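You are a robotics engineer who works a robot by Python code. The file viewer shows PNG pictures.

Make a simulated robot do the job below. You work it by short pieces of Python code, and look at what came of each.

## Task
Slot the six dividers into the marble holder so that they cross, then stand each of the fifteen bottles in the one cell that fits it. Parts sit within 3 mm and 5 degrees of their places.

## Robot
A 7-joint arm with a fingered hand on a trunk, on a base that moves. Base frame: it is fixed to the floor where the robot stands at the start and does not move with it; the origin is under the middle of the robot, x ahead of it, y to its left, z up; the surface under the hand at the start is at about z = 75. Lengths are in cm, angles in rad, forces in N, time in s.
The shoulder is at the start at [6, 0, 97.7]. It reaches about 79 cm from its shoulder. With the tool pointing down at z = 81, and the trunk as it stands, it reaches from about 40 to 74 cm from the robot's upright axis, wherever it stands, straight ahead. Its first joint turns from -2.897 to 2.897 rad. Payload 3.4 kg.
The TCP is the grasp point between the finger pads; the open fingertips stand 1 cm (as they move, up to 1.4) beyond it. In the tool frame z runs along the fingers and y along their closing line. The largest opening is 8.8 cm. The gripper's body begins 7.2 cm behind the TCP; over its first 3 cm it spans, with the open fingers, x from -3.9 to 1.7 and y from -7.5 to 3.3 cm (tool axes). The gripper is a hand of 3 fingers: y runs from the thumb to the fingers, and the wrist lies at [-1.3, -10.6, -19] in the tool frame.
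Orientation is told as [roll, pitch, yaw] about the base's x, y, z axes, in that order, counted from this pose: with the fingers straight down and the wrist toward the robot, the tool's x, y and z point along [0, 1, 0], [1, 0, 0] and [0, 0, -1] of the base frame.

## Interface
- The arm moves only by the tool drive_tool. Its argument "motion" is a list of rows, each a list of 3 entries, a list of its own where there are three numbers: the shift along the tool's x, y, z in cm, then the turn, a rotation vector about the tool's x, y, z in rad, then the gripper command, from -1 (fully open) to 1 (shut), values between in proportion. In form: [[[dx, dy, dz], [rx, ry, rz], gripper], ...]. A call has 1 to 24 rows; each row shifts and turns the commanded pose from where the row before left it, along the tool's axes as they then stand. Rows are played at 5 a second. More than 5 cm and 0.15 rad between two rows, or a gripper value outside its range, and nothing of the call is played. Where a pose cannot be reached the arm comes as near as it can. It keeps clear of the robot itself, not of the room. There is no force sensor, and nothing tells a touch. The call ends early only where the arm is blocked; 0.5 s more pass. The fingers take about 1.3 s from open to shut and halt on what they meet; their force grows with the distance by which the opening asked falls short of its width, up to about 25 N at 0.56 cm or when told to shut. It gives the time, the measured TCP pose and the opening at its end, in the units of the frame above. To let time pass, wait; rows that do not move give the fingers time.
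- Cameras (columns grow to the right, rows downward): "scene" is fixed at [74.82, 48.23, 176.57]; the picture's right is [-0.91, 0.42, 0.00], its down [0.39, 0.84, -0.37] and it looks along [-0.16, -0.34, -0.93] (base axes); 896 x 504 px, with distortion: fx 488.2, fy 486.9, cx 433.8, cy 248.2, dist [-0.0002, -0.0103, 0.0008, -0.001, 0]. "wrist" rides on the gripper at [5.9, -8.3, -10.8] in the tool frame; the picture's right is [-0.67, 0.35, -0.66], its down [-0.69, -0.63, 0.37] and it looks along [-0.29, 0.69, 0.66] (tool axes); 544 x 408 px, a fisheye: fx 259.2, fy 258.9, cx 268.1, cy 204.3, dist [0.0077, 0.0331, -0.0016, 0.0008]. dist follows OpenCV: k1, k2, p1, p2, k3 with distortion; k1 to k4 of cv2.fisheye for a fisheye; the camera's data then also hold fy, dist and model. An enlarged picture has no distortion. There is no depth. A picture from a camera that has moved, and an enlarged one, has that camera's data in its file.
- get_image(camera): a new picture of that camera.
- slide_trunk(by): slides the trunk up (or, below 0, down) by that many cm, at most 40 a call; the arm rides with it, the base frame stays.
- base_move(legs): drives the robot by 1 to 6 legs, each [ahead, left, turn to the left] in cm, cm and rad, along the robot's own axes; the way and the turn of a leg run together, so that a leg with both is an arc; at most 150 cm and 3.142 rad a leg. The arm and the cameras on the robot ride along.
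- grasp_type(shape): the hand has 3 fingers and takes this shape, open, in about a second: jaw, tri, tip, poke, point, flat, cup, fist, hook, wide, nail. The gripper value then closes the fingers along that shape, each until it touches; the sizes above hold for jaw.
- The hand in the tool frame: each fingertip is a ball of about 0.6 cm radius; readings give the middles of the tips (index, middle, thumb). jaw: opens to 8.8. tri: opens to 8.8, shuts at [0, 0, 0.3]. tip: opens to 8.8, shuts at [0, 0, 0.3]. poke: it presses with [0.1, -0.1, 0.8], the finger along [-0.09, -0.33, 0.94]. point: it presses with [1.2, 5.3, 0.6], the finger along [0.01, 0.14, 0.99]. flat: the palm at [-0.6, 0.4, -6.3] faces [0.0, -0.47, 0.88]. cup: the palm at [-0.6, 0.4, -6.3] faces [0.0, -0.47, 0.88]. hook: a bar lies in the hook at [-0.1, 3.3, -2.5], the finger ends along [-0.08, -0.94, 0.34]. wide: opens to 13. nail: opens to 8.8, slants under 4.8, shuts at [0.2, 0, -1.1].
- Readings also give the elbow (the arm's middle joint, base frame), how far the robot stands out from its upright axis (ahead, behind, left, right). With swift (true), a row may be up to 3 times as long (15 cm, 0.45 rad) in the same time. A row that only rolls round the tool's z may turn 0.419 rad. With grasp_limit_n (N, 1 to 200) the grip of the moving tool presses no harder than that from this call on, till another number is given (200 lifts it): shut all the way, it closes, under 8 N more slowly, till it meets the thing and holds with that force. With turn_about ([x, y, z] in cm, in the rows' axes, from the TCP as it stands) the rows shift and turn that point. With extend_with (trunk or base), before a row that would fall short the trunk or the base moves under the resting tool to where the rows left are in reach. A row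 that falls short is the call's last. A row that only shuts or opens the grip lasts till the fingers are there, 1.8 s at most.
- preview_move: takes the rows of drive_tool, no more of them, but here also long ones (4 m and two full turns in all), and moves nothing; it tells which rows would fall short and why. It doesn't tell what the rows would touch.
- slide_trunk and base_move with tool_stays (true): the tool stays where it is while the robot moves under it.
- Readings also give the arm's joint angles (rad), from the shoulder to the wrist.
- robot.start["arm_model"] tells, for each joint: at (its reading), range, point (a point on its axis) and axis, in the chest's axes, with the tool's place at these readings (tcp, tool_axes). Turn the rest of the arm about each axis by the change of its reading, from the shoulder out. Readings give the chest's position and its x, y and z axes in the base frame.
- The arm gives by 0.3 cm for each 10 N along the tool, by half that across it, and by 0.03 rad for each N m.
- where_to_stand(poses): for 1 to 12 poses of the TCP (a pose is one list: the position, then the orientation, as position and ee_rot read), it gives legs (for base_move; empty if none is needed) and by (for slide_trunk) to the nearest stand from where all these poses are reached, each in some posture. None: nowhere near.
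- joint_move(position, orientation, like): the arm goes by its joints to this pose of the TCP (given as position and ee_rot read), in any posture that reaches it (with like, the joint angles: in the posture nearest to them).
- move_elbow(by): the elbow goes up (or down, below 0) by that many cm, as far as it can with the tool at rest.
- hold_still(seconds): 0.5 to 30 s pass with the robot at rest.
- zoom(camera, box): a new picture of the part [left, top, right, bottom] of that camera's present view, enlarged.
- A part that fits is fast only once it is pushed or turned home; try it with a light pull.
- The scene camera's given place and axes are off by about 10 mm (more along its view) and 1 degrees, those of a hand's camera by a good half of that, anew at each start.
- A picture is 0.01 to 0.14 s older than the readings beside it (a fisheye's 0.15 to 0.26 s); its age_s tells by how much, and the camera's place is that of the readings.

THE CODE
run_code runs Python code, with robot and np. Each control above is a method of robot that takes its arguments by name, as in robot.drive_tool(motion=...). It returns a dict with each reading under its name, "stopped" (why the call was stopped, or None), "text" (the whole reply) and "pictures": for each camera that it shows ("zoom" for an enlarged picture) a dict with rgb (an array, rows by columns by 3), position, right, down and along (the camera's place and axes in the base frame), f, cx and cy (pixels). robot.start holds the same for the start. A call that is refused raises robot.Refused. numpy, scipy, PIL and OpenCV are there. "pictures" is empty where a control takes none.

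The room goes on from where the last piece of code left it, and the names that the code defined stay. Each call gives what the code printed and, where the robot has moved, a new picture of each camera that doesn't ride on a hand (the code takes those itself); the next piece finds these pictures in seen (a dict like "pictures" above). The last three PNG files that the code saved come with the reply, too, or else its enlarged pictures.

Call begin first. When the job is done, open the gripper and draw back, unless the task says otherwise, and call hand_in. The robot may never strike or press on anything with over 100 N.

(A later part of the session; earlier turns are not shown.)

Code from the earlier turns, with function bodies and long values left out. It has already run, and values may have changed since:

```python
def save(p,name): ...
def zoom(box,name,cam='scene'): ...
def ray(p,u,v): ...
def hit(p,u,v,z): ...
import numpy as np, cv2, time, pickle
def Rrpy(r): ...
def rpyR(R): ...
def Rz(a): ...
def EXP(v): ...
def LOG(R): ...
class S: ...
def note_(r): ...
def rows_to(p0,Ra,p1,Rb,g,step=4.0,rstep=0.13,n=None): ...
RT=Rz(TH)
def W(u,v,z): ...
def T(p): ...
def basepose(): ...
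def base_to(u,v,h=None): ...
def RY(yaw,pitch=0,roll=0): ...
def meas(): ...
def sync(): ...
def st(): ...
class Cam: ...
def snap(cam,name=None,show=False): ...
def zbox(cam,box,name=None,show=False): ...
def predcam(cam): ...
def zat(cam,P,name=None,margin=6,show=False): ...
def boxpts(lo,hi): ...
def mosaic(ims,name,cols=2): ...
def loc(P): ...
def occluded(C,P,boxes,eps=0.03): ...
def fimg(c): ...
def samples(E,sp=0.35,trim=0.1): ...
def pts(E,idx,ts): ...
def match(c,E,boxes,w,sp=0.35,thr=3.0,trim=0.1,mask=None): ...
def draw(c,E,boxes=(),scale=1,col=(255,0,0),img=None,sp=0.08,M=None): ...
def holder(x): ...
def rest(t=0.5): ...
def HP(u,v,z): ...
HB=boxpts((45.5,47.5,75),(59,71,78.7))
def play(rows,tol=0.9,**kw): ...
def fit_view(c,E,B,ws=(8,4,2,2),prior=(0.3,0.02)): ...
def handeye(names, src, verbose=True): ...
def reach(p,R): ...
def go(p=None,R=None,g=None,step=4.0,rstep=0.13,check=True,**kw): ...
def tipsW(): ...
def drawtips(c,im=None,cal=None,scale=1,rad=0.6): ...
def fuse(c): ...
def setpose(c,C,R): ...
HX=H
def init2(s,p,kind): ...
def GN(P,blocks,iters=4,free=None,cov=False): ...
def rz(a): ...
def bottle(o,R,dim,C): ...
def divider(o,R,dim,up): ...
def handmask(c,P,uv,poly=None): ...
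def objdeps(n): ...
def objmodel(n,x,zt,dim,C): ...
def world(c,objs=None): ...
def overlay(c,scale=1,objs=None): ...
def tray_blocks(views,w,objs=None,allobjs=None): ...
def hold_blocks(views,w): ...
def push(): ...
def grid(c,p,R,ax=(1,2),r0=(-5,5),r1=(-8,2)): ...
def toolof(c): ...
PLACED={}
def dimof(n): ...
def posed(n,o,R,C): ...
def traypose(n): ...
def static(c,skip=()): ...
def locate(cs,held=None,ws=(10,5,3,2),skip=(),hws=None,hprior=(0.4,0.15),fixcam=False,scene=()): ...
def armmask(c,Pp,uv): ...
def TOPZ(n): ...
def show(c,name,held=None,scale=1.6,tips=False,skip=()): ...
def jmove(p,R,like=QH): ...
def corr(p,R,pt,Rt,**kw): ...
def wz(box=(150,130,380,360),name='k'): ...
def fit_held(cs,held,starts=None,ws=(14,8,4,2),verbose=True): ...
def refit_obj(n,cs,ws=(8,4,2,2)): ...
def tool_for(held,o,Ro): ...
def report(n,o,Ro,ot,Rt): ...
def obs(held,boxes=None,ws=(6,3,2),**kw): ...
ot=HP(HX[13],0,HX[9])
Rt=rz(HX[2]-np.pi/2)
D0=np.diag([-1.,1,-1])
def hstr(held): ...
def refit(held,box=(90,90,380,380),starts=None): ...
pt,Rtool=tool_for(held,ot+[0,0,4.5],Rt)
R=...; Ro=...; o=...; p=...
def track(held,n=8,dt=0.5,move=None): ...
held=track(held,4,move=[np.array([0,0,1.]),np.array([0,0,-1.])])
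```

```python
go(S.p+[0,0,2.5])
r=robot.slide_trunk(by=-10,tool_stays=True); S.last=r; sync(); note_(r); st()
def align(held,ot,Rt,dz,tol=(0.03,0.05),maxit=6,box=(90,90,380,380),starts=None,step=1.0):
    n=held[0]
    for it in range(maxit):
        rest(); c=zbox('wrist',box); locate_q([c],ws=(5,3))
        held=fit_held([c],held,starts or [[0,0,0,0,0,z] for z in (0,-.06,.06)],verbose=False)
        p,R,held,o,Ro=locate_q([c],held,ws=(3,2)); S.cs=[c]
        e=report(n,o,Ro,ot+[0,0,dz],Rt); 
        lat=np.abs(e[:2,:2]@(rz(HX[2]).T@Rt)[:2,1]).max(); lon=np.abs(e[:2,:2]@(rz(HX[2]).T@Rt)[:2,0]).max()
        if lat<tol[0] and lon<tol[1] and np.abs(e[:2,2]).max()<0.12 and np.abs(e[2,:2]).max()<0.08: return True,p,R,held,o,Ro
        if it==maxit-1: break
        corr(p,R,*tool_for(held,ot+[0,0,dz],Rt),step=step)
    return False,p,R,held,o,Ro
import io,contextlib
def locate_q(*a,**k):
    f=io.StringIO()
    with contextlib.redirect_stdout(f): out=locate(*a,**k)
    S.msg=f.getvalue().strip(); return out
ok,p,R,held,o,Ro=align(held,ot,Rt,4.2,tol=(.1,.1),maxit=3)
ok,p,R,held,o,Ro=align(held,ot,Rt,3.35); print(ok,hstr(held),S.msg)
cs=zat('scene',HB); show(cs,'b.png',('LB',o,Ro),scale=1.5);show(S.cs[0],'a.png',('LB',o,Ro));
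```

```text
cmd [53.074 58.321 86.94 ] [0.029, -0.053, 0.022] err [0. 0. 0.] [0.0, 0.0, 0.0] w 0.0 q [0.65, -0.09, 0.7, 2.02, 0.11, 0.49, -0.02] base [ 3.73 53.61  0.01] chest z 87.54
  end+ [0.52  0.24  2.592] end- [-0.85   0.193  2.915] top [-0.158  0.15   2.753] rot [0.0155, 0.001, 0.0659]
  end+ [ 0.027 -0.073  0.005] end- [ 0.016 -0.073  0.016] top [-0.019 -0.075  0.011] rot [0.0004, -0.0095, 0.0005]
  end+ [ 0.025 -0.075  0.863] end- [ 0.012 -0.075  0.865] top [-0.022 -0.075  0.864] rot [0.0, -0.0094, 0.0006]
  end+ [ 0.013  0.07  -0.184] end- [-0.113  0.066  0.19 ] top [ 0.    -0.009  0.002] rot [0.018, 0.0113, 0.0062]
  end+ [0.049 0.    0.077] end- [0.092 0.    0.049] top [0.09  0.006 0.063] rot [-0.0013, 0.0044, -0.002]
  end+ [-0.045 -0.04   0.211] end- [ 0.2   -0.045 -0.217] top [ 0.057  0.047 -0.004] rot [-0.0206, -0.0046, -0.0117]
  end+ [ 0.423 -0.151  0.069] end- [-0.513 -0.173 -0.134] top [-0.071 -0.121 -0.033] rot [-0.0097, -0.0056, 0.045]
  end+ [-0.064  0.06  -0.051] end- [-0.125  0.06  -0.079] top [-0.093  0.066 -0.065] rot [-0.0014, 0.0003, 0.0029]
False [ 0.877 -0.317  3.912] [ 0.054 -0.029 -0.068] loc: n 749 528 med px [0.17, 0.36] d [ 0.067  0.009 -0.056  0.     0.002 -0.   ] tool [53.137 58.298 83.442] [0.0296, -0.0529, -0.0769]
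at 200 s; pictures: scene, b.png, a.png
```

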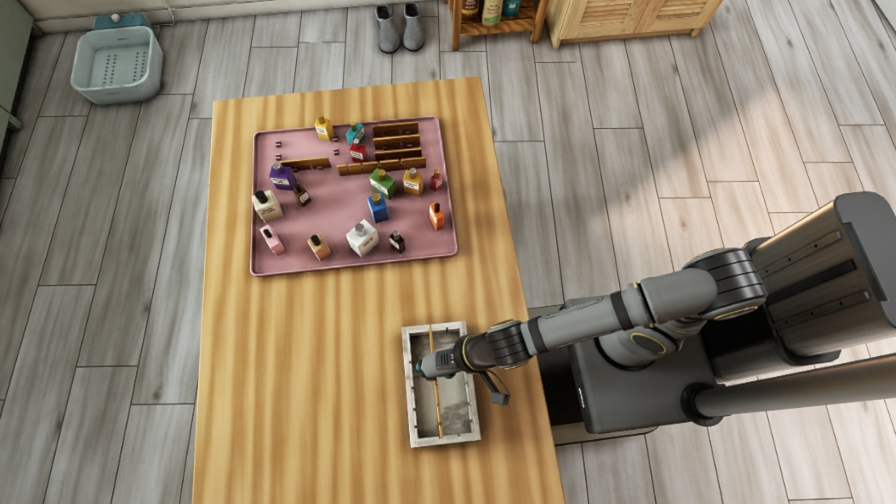

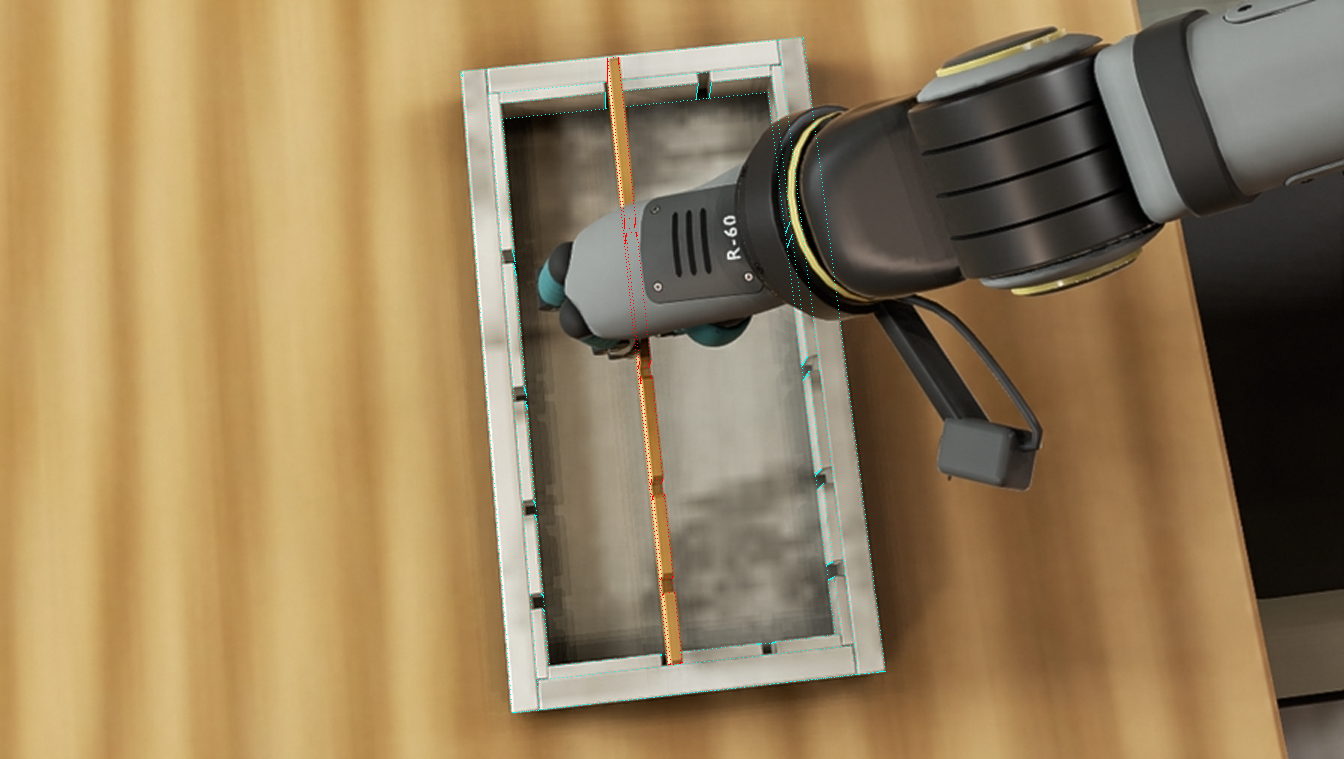

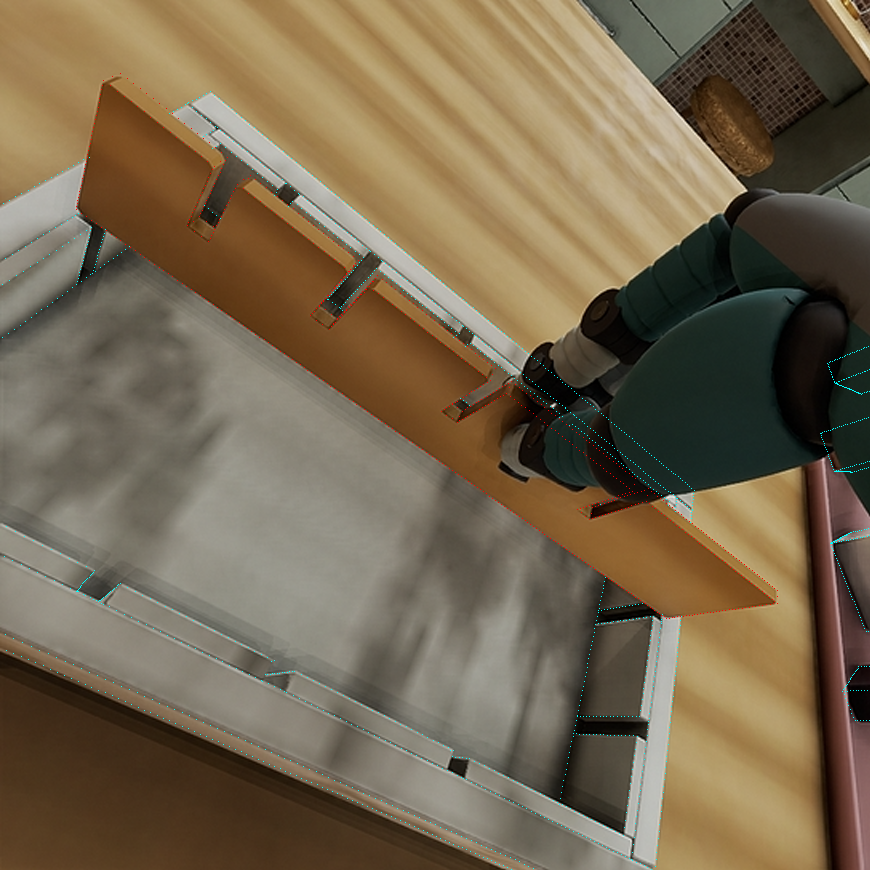

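```python
def dive(p,R,held,ot,Rt,dz0,dz1,step=0.35):
    pa,Ra=tool_for(held,ot+[0,0,dz0],Rt); ca=S.p+(pa-p); cR=Ra@R.T@S.R
    rows=rows_to(S.p,S.R,ca,cR,S.g,step=1)+rows_to(ca,cR,ca+[0,0,dz1-dz0],cR,S.g,step=step)
    return play(rows)
def look(held,ot,Rt,dz=0,box=(90,90,380,380),starts=None,dorest=True):
    if dorest: rest()
    c=zbox('wrist',box); locate_q([c],ws=(5,3))
    held=fit_held([c],held,starts or [[0,0,0,0,0,z] for z in (0,-.06,.06)]+[[0,0,0,0,y,0] for y in (-.05,.05)],verbose=False)
    p,R,held,o,Ro=locate_q([c],held,ws=(3,2)); S.cs=[c]; S.e=report(held[0],o,Ro,ot+[0,0,dz],Rt); print('  ',hstr(held),S.msg[:45]); return p,R,held,o,Ro
dive(p,R,held,ot,Rt,3.3,2.4)
p,R,held,o,Ro=look(held,ot,Rt); st()
cs=zat('scene',HB); show(cs,'b.png',('LB',o,Ro),scale=1.5);show(S.cs[0],'a.png',('LB',o,Ro));
```

```text
end+ [-0.025  0.201  1.95 ] end- [-0.212  0.172  3.022] top [-0.14  -0.036  2.48 ] rot [0.0515, -0.0056, 0.0089]
   [ 1.038 -0.316  3.85 ] [ 0.051  0.023 -0.073] loc: n 704 518 med px [0.17, 0.35] d [-0.012 
cmd [53.157 58.249 82.411] [0.028, -0.05, -0.085] err [0.046 0.03  0.089] [0.002, -0.006, 0.006] w 0.0 q [0.68, -0.01, 0.78, 2.11, -0.27, 0.36, 0.42] base [ 3.73 53.61  0.01] chest z 87.53
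at 202 s; pictures: scene, b.png, a.png
```

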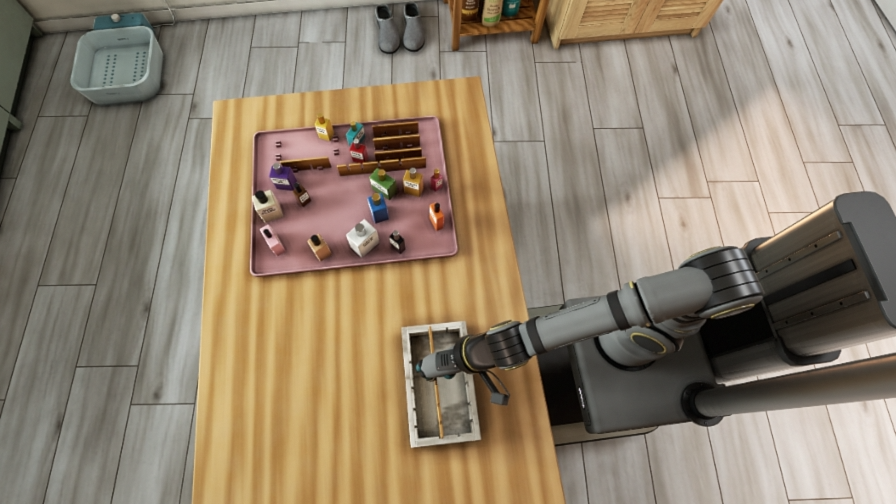

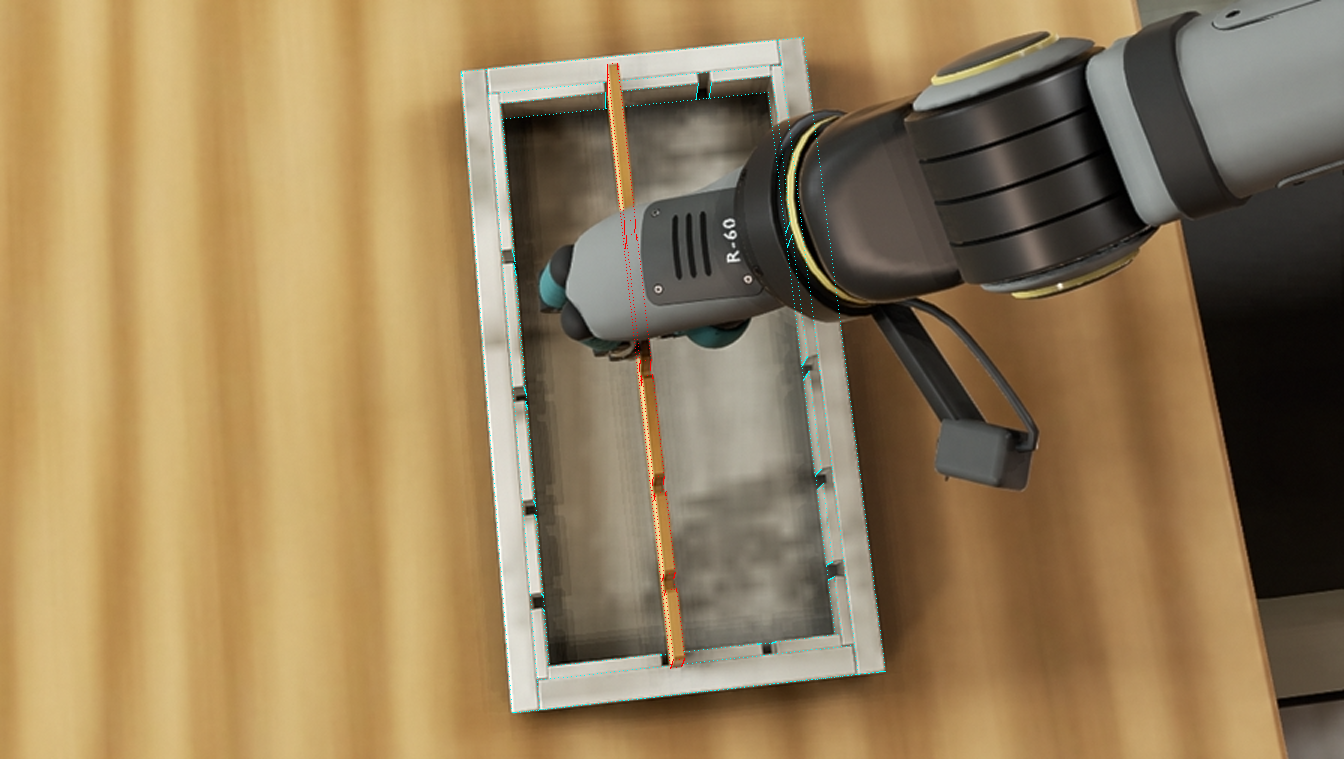

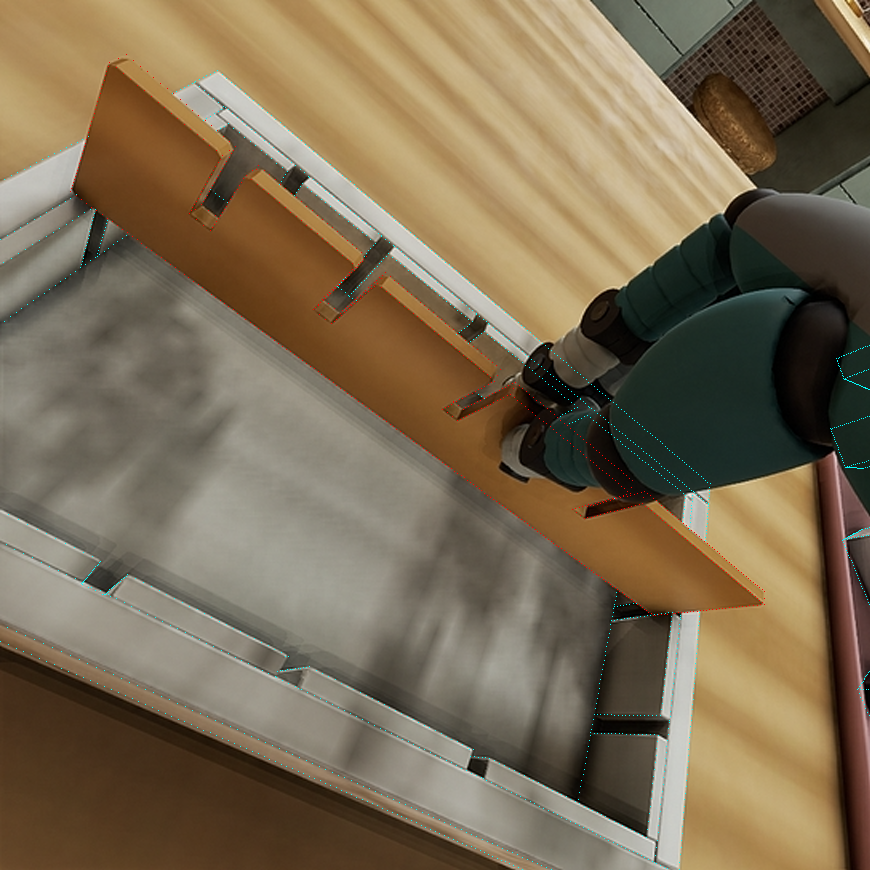

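```python
def tilted(ot,Rt,zp,zm,L,du=0,dv=0):
    # bottom heights of + and - ends
    return ot+rz(HX[2])@np.array([du,dv,(zp+zm)/2]),Rt@EXP([0,-(zp-zm)/L,0])
o2,R2=tilted(ot,Rt,2.15,3.15,20.8,dv=0.02)
corr(p,R,*tool_for(held,o2,R2),step=1)
p,R,held,o,Ro=look(held,ot,Rt)
```

```text
end+ [ 0.064 -0.031  2.288] end- [-0.111 -0.043  2.977] top [ 0.007 -0.181  2.63 ] rot [0.0332, 0.0064, 0.0085]
   [ 0.984 -0.342  3.874] [ 0.055  0.005 -0.084] loc: n 720 518 med px [0.16, 0.37] d [0.009 0
at 203 s; pictures: scene, 365_zoom.png
```

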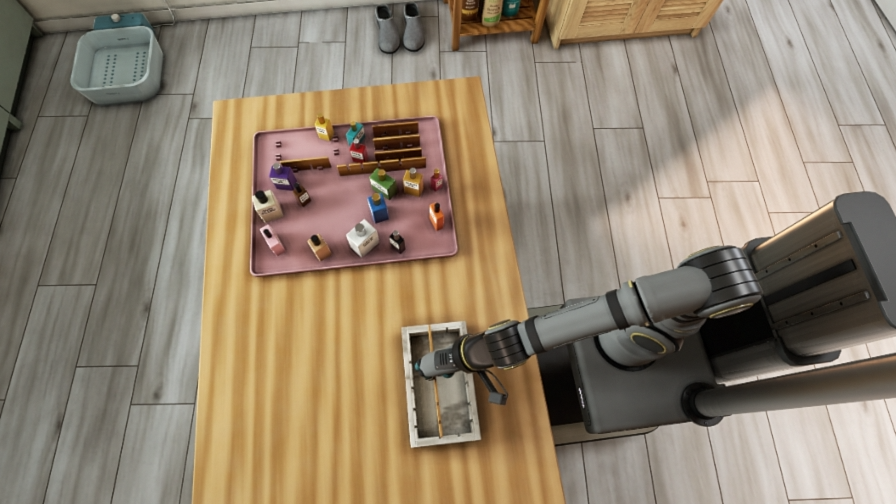

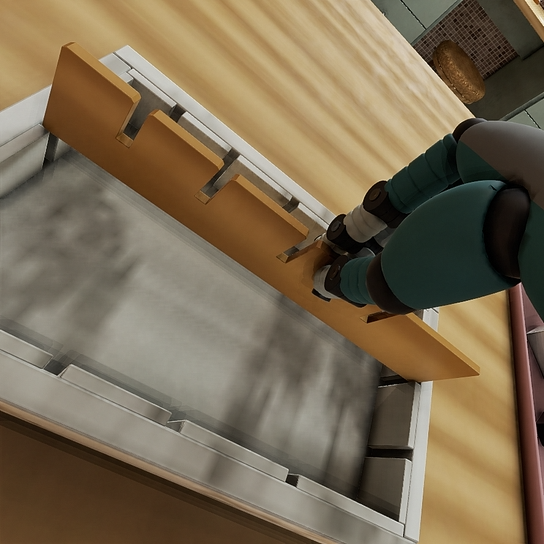

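```python
o2,R2=tilted(ot,Rt,2.3,3.0,20.8,du=0.03,dv=0.0); R2=rz(-0.003)@R2
corr(p,R,*tool_for(held,o2,R2),step=1)
p,R,held,o,Ro=look(held,ot,Rt)
if abs(S.e[1,0])<0.07 or S.e[1,2]<2.85:
    o2,R2=tilted(ot,Rt,2.2,2.3,20.8); corr(p,R,*tool_for(held,o2,R2),step=0.2); p,R,held,o,Ro=look(held,ot,Rt)
```

```text
end+ [ 0.018 -0.058  2.467] end- [ 0.001 -0.06   2.731] top [-0.008 -0.114  2.598] rot [0.0126, -0.0041, 0.0008]
   [ 0.917 -0.332  3.895] [ 0.052 -0.014 -0.086] loc: n 725 520 med px [0.15, 0.36] d [-0.006 
  end+ [ 0.07  -0.041  2.279] end- [-0.033 -0.041  2.265] top [-0.052 -0.038  2.272] rot [-0.0008, -0.0164, 0.0049]
   [ 0.94  -0.371  3.875] [ 0.04  -0.018 -0.092] loc: n 731 513 med px [0.14, 0.37] d [ 0.09
at 205 s; pictures: scene, 369_zoom.png, 372_zoom.png
```

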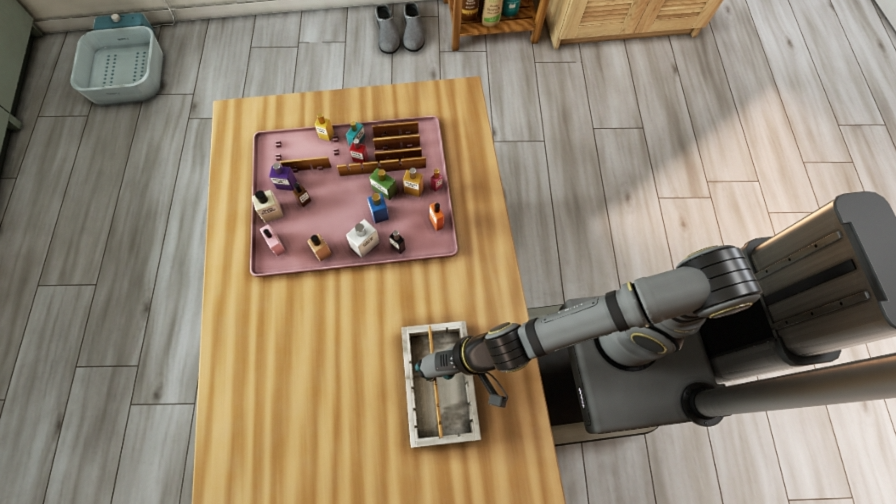

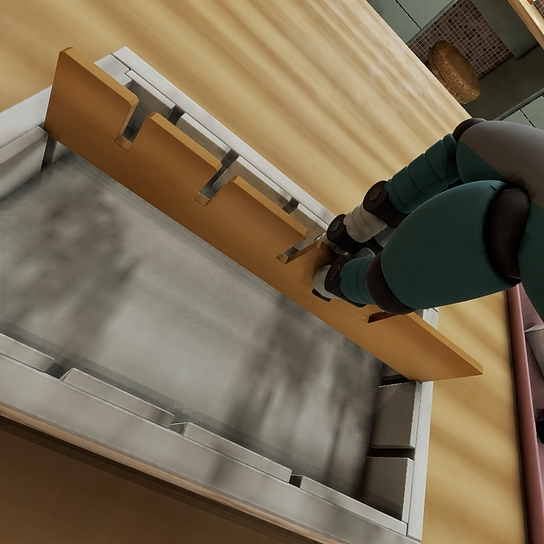

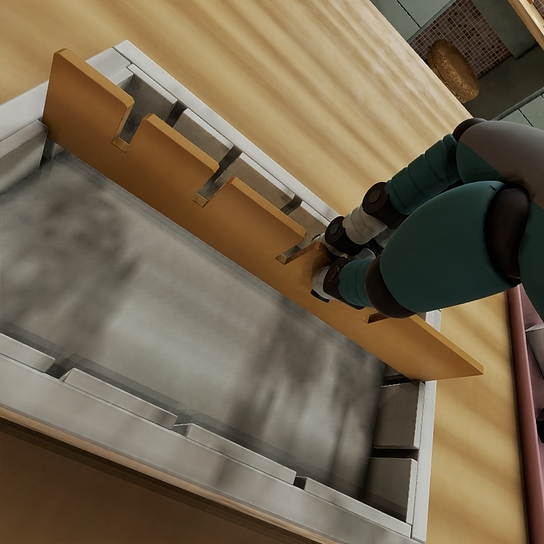

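```python
dive(p,R,held,ot,Rt,2.25,1.1); p,R,held,o,Ro=look(held,ot,Rt)
if S.e[:2,2].max()<1.4:
    dive(p,R,held,ot,Rt,1.1,-0.05); p,R,held,o,Ro=look(held,ot,Rt); st()
show(S.cs[0],'a.png',('LB',o,Ro));
```

```text
end+ [-0.019  0.138  0.434] end- [-0.047  0.073  2.085] top [-0.053 -0.238  1.246] rot [0.0793, -0.0054, 0.0012]
   [ 1.151 -0.374  3.753] [ 0.04   0.061 -0.097] loc: n 690 482 med px [0.15, 0.3] d [ 0.09
at 207 s; pictures: scene, a.png
```

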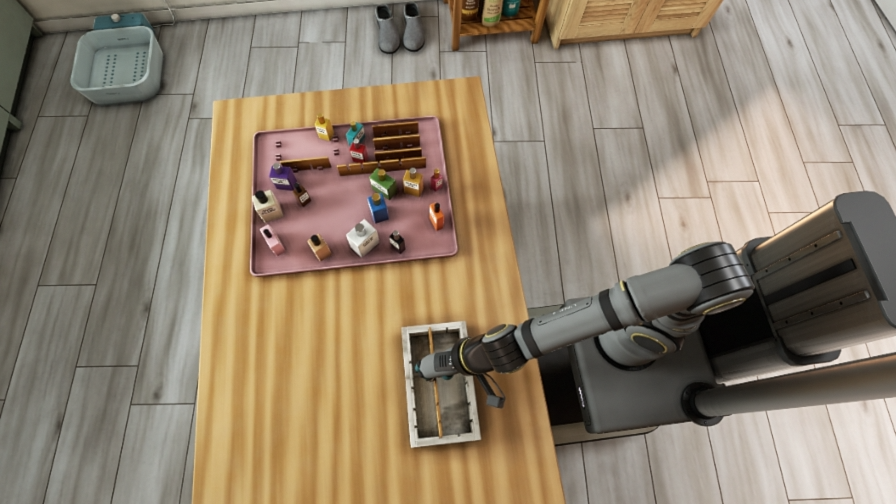

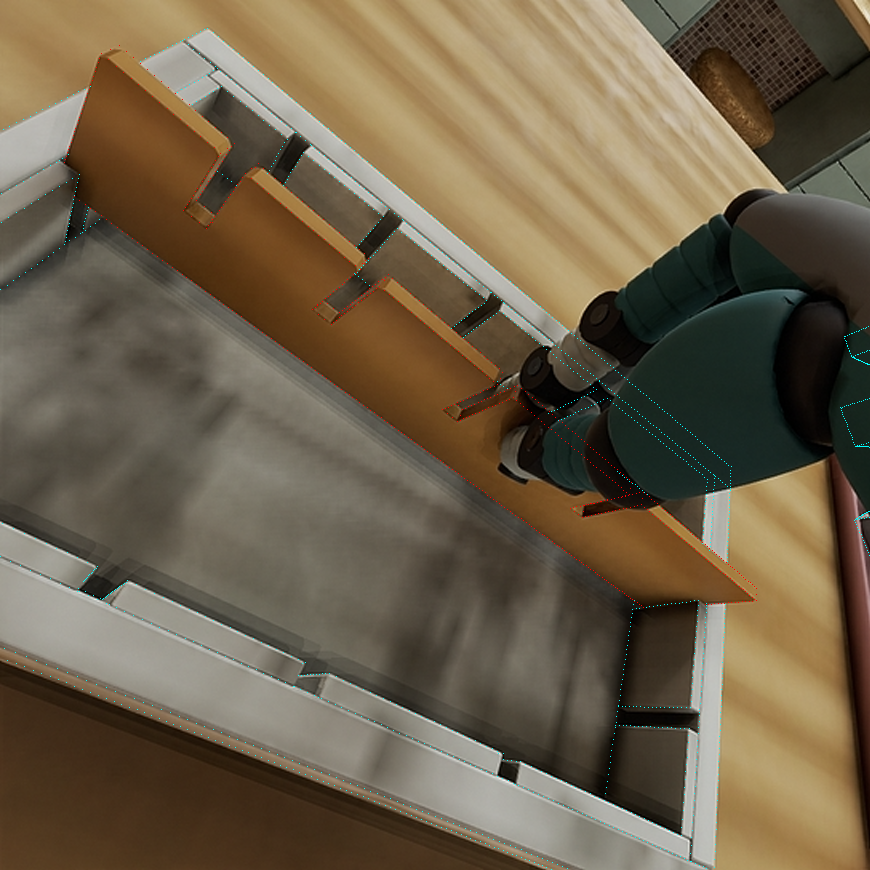

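```python
o2,R2=tilted(ot,Rt,1.1,1.5,20.8); corr(p,R,*tool_for(held,o2,R2),step=0.2,rstep=0.02); p,R,held,o,Ro=look(held,ot,Rt); st()
show(S.cs[0],'a.png',('LB',o,Ro));
c=zbox('wrist',(95,90,175,200),'e1',show=True)
```

```text
end+ [-0.02   0.135  0.416] end- [-0.046  0.069  2.066] top [ 0.089 -0.241  1.226] rot [0.0797, 0.0272, 0.0024]
   [ 1.317 -0.482  3.692] [ 0.069  0.121 -0.098] loc: n 740 478 med px [0.16, 0.39] d [-0.019 
cmd [53.396 58.376 81.189] [-0.044, -0.033, -0.11] err [-0.003 -0.098  0.061] [0.002, -0.007, 0.004] w 0.0 q [0.6, 0.06, 0.78, 2.09, -0.63, 0.42, 0.76] base [ 3.73 53.61  0.01] chest z 87.53
at 209 s; pictures: scene, a.png, e1.png
```

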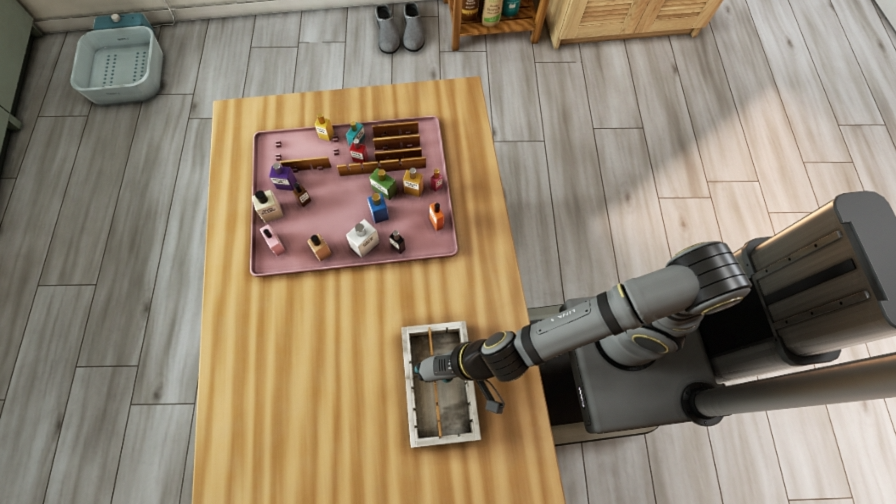

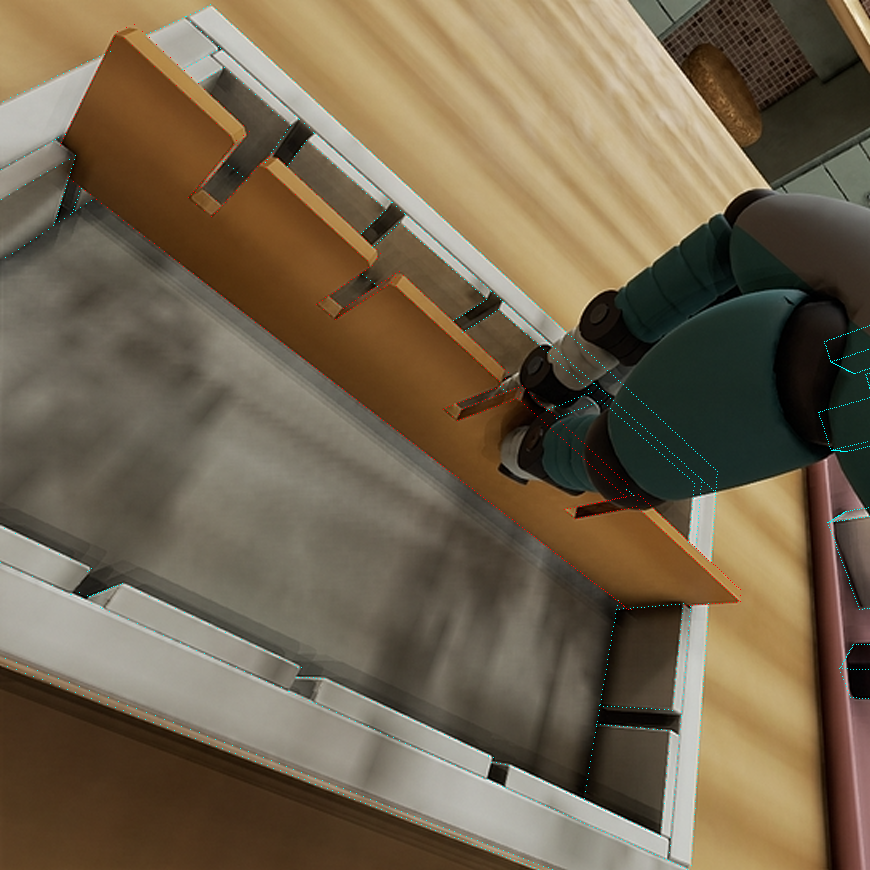

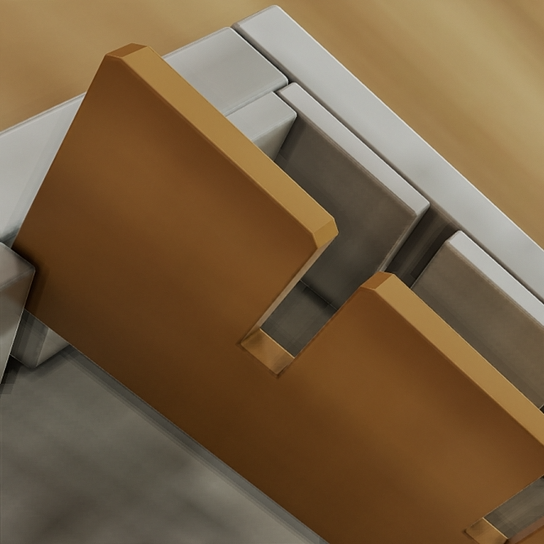

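```python
go(g=0.65); rest()
PLACED['LB']=(o,Ro)
go(S.p+[0,0,3],RY(HX[2]),step=1); rest()
def refit_placed(n,cs,starts=None,ws=(10,5,3,2)):
    p,R=toolof(cs[0]); o,Ro=PLACED.pop(n); h=(n,R.T@(o-p),R.T@Ro)
    h=fit_held(cs,h,starts,ws=ws,verbose=False); p,R,h,o,Ro=locate_q(cs,h,ws=(3,2)); PLACED[n]=(o,Ro); return p,R,o,Ro
c=zbox('wrist',(60,90,380,400)); locate_q([c],ws=(5,3),skip=('LB',))
p,R,o,Ro=refit_placed('LB',[c],[[0,0,0,0,0,0],[0,0,1.2,0,-.08,0],[0,0,1.2,0,.08,0]]); report('LB',o,Ro,ot,Rt); print(S.msg); show(c,'a.png');
```

```text
end+ [-0.001  0.135  0.424] end- [-0.049  0.071  2.064] top [ 0.046 -0.238  1.23 ] rot [0.079, 0.0153, 0.003]
loc: n 1114 593 med px [0.14, 0.32] d [ 0.013  0.021  0.085  0.001 -0.     0.001] tool [53.298 58.307 84.282] [0.0009, -0.0086, -0.0078]
at 212 s; pictures: scene, a.png
```

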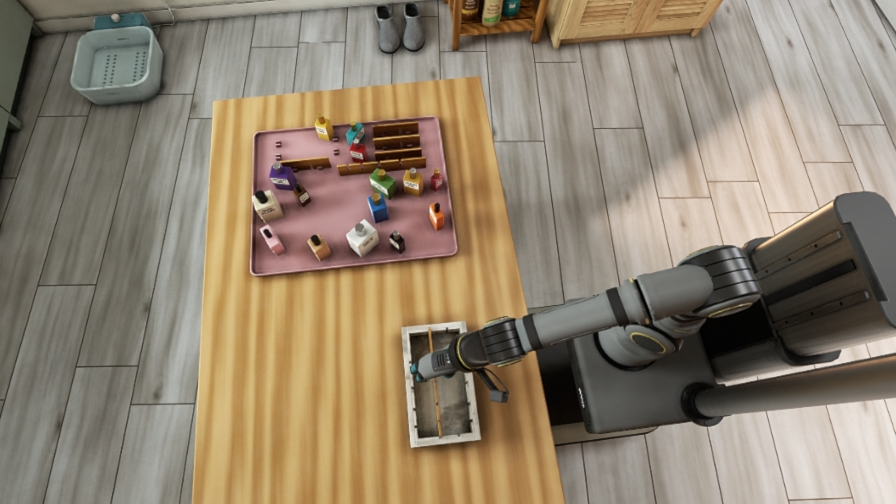

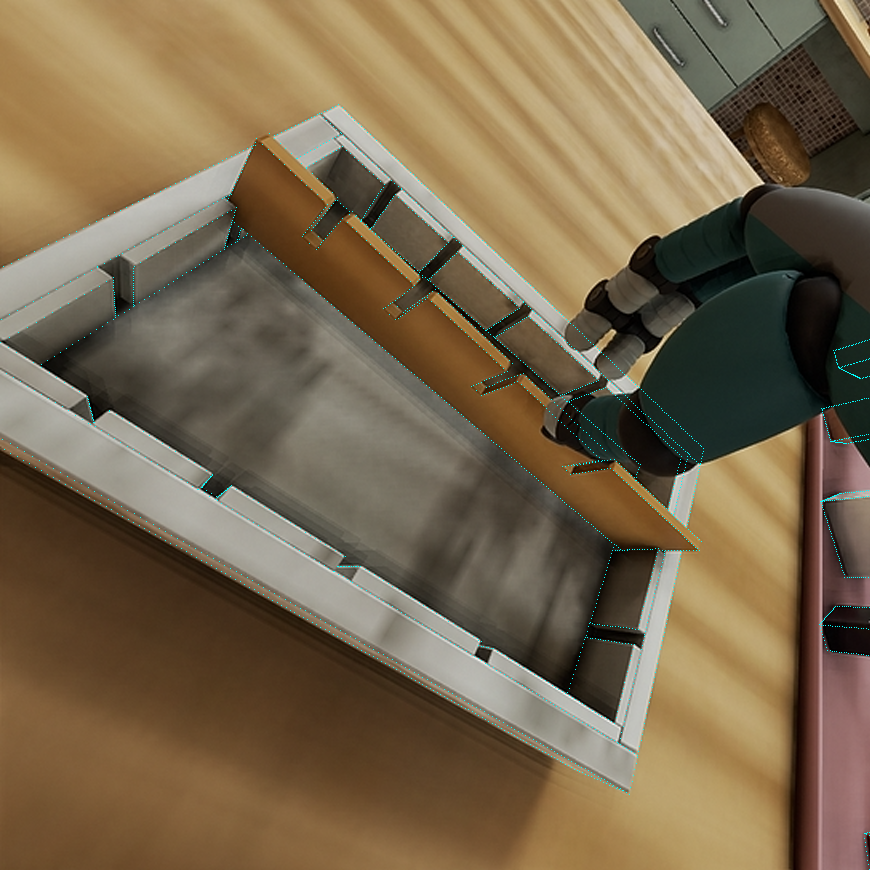

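```python
o,Ro=PLACED['LB']; gp=o+Ro@np.array([-6.3,0,4.33-0.4]); gR=RY(HX[2])
corr(p,R,gp+[0,0,2.5],gR,step=2); rest(); c=zbox('wrist',(90,90,380,380)); p,R=locate_q([c],ws=(5,3,2))
corr(p,R,gp,gR,step=0.8); rest(); c=zbox('wrist',(90,90,380,380)); p,R=locate_q([c],ws=(5,3,2)); print(p-gp)
go(g=1.0,grasp_limit_n=10)
PLACED.pop('LB'); held=('LB',R.T@(o-p),R.T@Ro)
go(S.p+[0,0,-0.6],step=0.2); p,R,held,o,Ro=look(held,ot,Rt,starts=[[0,0,0,0,y,0] for y in (0,-.04,.04)]); st(); show(S.cs[0],'a.png',('LB',o,Ro));
```

```text
[0.112 0.051 0.027]
  end+ [-0.017  0.074  0.283] end- [-0.085  0.051  1.273] top [ 0.098 -0.143  0.771] rot [0.0479, 0.0338, 0.0041]
   [-6.131 -0.23   4.233] [ 0.037  0.047 -0.002] loc: n 755 485 med px [0.16, 0.32] d [-0.044 
cmd [53.38  65.335 81.216] [-0.002, 0.009, -0.016] err [0.136 0.096 0.084] [0.004, -0.009, 0.006] w 0.03 q [0.46, 0.15, 0.8, 2.0, -0.66, 0.5, 0.82] base [ 3.73 53.61  0.01] chest z 87.53
at 219 s; pictures: scene, a.png
```

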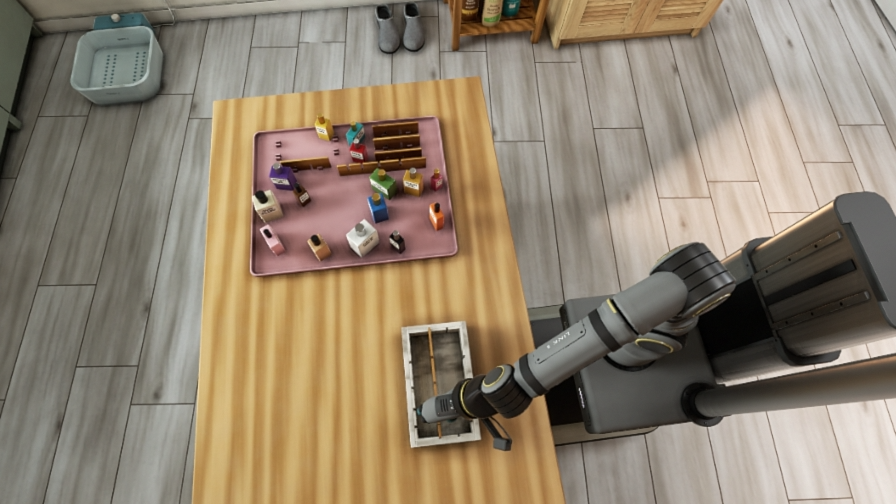

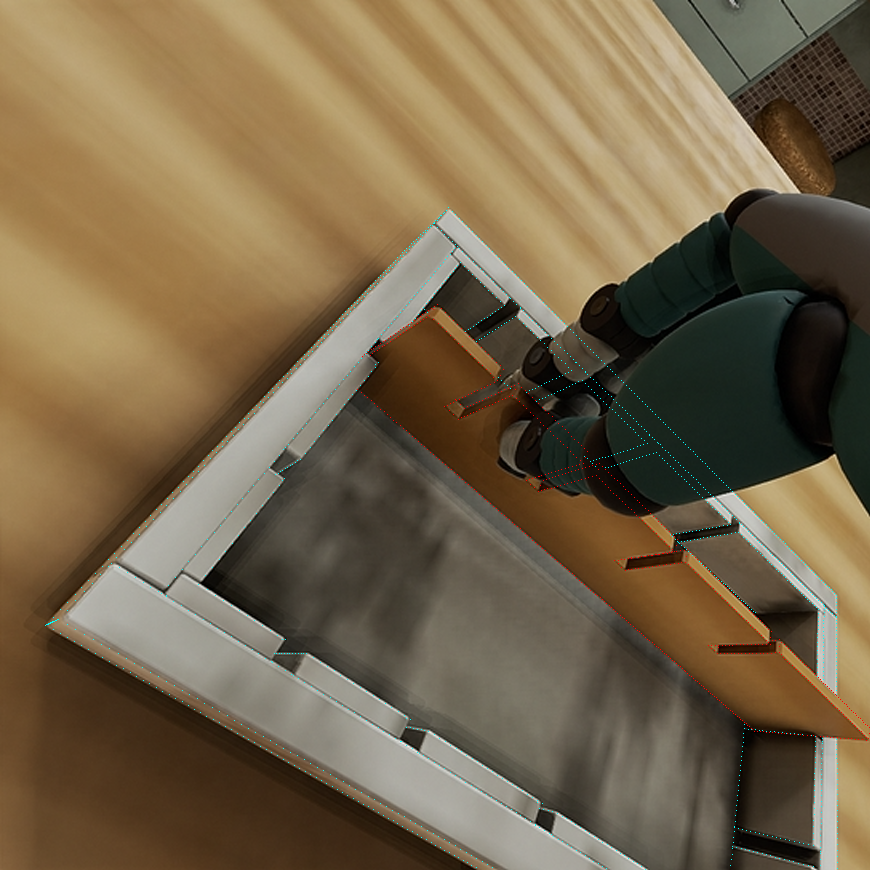

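```python
go(S.p+[-0.1,0,-1.15],step=0.25); p,R,held,o,Ro=look(held,ot,Rt,starts=[[0,0,0,0,y,0] for y in (0,-.04,.04)]); st()
go(g=0.65); rest(); PLACED['LB']=(o,Ro)
go(S.p+[0,0,3],step=1); go(S.p+[-3,-6,3]); rest()
c=zbox('wrist',(60,90,380,400)); locate_q([c],ws=(5,3),skip=('LB',))
p,R,o,Ro=refit_placed('LB',[c]); report('LB',o,Ro,ot,Rt); print(S.msg); show(c,'a.png');
```

```text
end+ [ 0.014 -0.038  0.23 ] end- [-0.102 -0.039  0.083] top [ 0.036 -0.008  0.156] rot [-0.0069, 0.0186, 0.0055]
   [-6.272 -0.176  3.814] [ 0.024 -0.007 -0.002] loc: n 737 450 med px [0.17, 0.37] d [-0.037 
cmd [53.28  65.335 80.066] [-0.002, 0.009, -0.016] err [0.103 0.115 0.224] [0.003, -0.012, 0.008] w 0.03 q [0.5, 0.18, 0.85, 2.02, -0.75, 0.48, 0.91] base [ 3.73 53.61  0.01] chest z 87.58
  end+ [-0.032 -0.062 -0.029] end- [-0.093 -0.063  0.046] top [-0.03  -0.078  0.008] rot [0.0037, 0.0075, 0.003]
loc: n 1173 417 med px [0.11, 0.3] d [-0.09   0.005  0.052  0.002  0.001  0.   ] tool [50.071 59.344 86.115] [0.0005, 0.005, -0.0112]
at 226 s; pictures: scene, a.png
```

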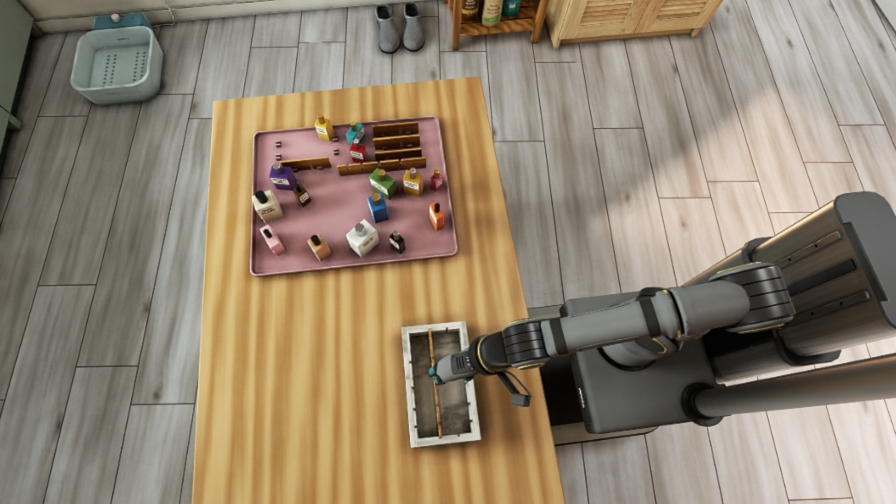

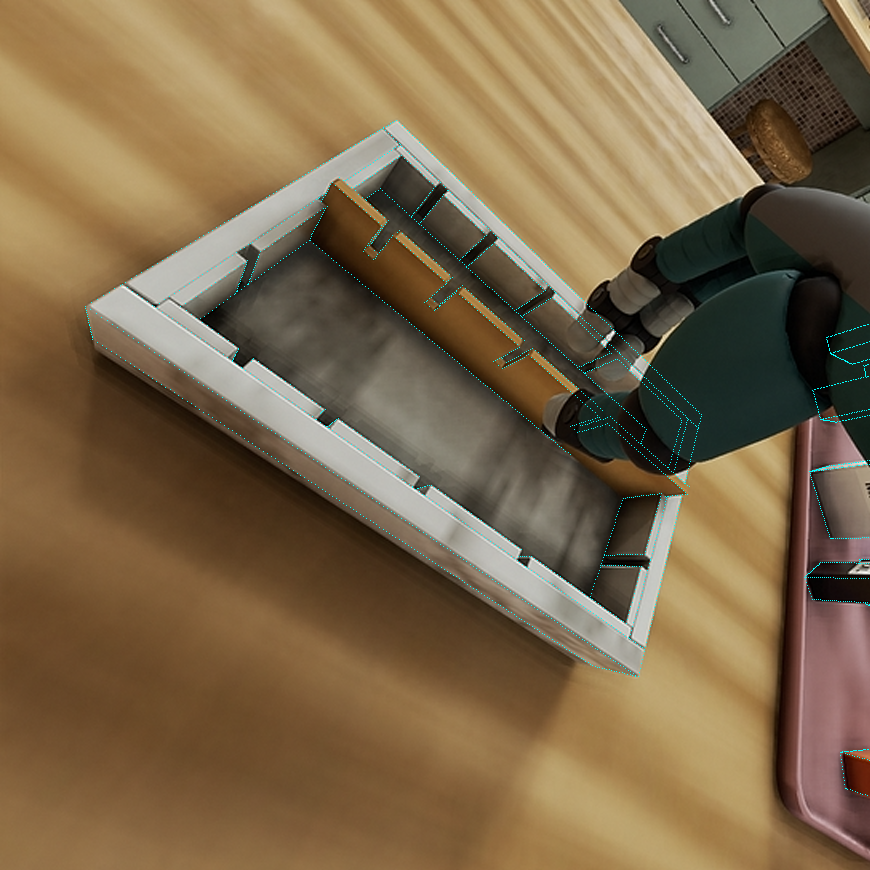

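```python
go(S.p+[0,0,10])
def bp(p,R): return W(*p).tolist()+rpyR(RT@R).tolist()
tp=HP(HX[12],-1.8,80.1)
for yaw in (3.0,np.pi-0.01,3.28):
    print(yaw,robot.where_to_stand(poses=[bp(tp,RY(yaw)),bp(tp+[0,0,8],RY(yaw))])['text'])
rows=[];p0,R0_=S.p,S.R
for yaw in (0.8,1.6,2.2,2.7,3.0,3.14,3.3):
    rows+=rows_to(p0,R0_,tp+[0,0,10],RY(yaw),S.g,n=1); p0,R0_=tp+[0,0,10],RY(yaw)
rows+=rows_to(p0,R0_,tp,RY(3.14),S.g,n=1)
print(robot.preview_move(motion=rows)['text'])
cs=zat('scene',HB); E,B=holder(HX); show(cs,'b.png',scale=1.5);
```

```text
3.0 legs: []
by: 10.0
3.1315926535897933 legs: []
by: 10.0
3.28 legs: []
by: 10.0
would fall short: row 4, 5, 6, 7, 8 (row 4: joint 6 at its end (1 is at the shoulder); short by 0.3 cm and 0.14 rad; another posture of the arm reaches the last pose; with extend_with the robot looks for a place from which the rows are in reach)
fingertips at the last pose, as now bent (base frame): [[63.5, 39.0, 79.8], [64.0, 40.3, 79.8], [66.4, 38.8, 79.9]]
at 227 s; pictures: scene, b.png
```

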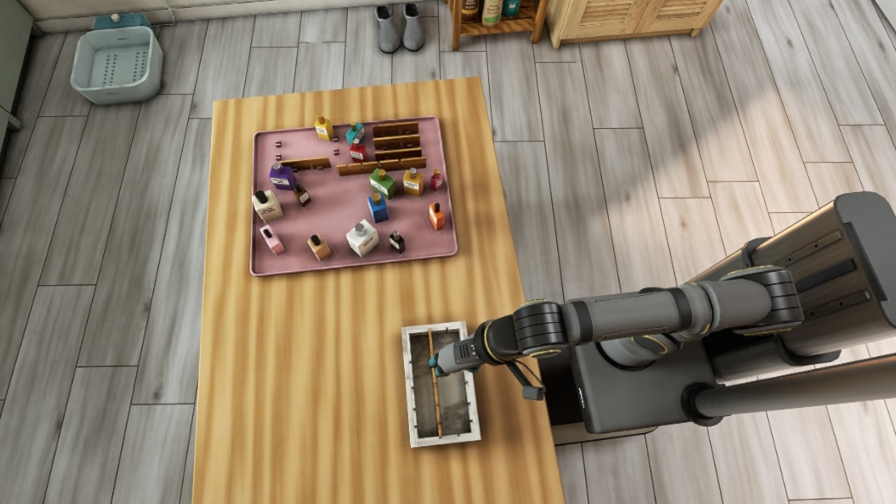

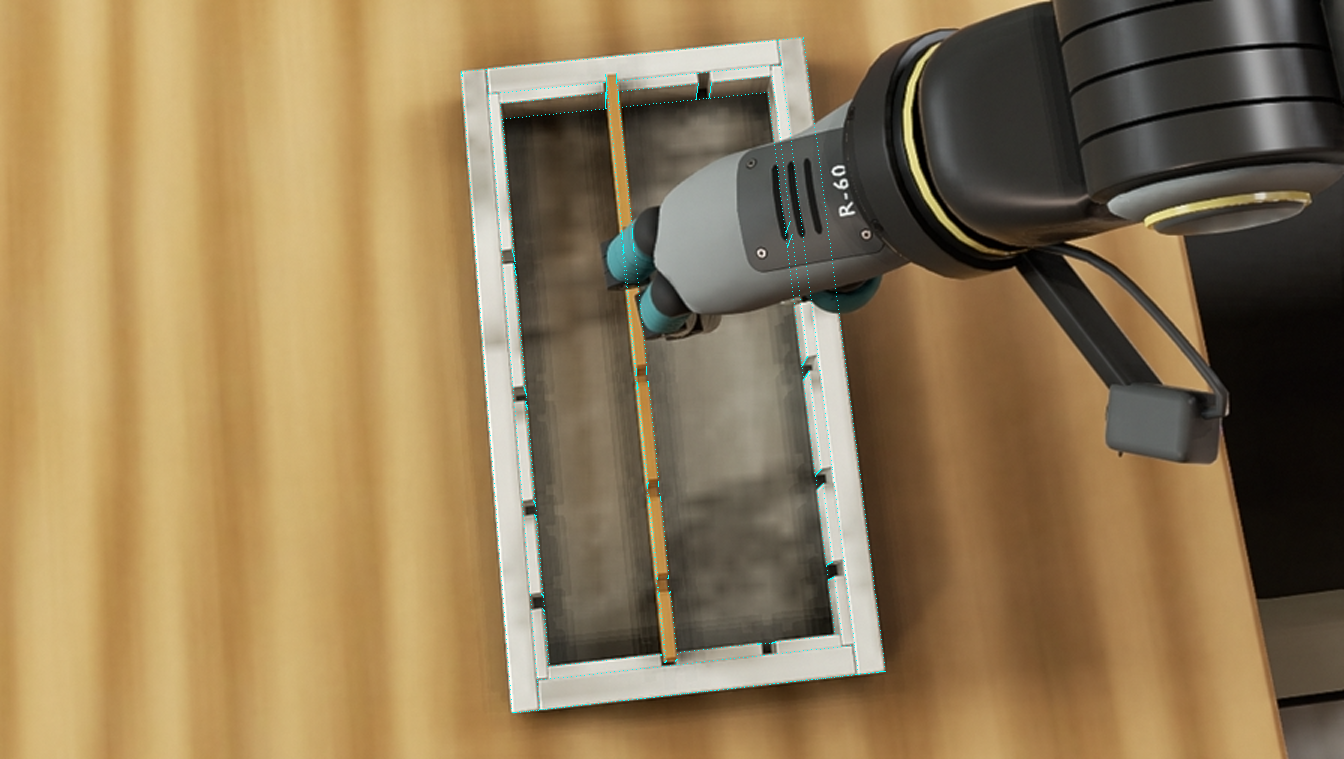

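```python
def trunk_to(z,stay=False):
    by=z-S.last['chest position'][2]
    if abs(by)<0.5: return
    r=robot.slide_trunk(by=float(by),tool_stays=stay); S.last=r; sync(); note_(r)
trunk_to(109); st()
jmove(tp+[0,-10,14],RY(1.57),like=[0,0.6,0,1.5,0.8,1.2,-1.6])
for yaw in (2.2,2.7,3.14,3.3):
    go(tp+[0,0,10],RY(yaw)); st(); print(S.last['elbow'])
print(reach(tp,RY(3.14)))
```

```text
cmd [ 50.103  59.296 117.28 ] [-0.001, 0.004, -0.012] err [0. 0. 0.] [0.0, 0.0, 0.0] w 1.44 q [0.66, -0.23, 0.68, 1.82, 0.13, 0.86, 0.02] base [ 3.73 53.61  0.01] chest z 108.98
cmd [49.589 47.474 94.1  ] [0.0, 0.0, 1.57] err [-0.038 -0.131 -0.04 ] [-0.002, 0.002, -0.001] w 1.44 q [0.58, 0.6, 0.24, 1.61, 0.49, 1.23, -2.17] base [ 3.73 53.61  0.01] chest z 108.95
cmd [49.589 57.474 90.1  ] [0.0, 0.0, 2.2] err [ 0.061 -0.072 -0.11 ] [0.004, 0.002, 0.004] w 1.44 q [0.32, 0.8, 0.32, 1.46, 0.27, 1.35, -2.36] base [ 3.73 53.61  0.01] chest z 108.99
[43.53, 36.61, 124.98]
cmd [49.589 57.474 90.1  ] [0.0, 0.0, 2.7] err [ 0.089 -0.094 -0.06 ] [-0.002, 0.001, -0.004] w 1.44 q [0.22, 0.9, 0.35, 1.28, 0.04, 1.57, -2.62] base [ 3.73 53.61  0.01] chest z 108.99
[46.19, 37.59, 122.86]
cmd [49.589 57.474 90.1  ] [0.0, 0.0, 3.14] err [-0.144  0.072 -0.09 ] [0.0, 0.002, 0.002] w 1.44 q [0.14, 0.93, 0.39, 1.24, -0.18, 1.67, -2.89] base [ 3.73 53.61  0.01] chest z 108.99
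[47.05, 39.13, 122.1]
cmd [49.589 57.474 90.1  ] [0.0, 0.0, -2.983] err [-0.147  0.081 -0.09 ] [0.0, -0.001, 0.0] w 1.44 q [0.12, 0.93, 0.39, 1.24, -0.26, 1.68, -3.0] base [ 3.73 53.61  0.01] chest z 109.02
[47.36, 39.8, 122.15]
(True, 'every row is in reach\nfingertips at the last pose, as now bent (base frame): [[63.4, 39.0, 79.8], [64.0, 40.3, 79.8], [66.3, 38.8, 79.8]]')
at 238 s; pictures: scene
```

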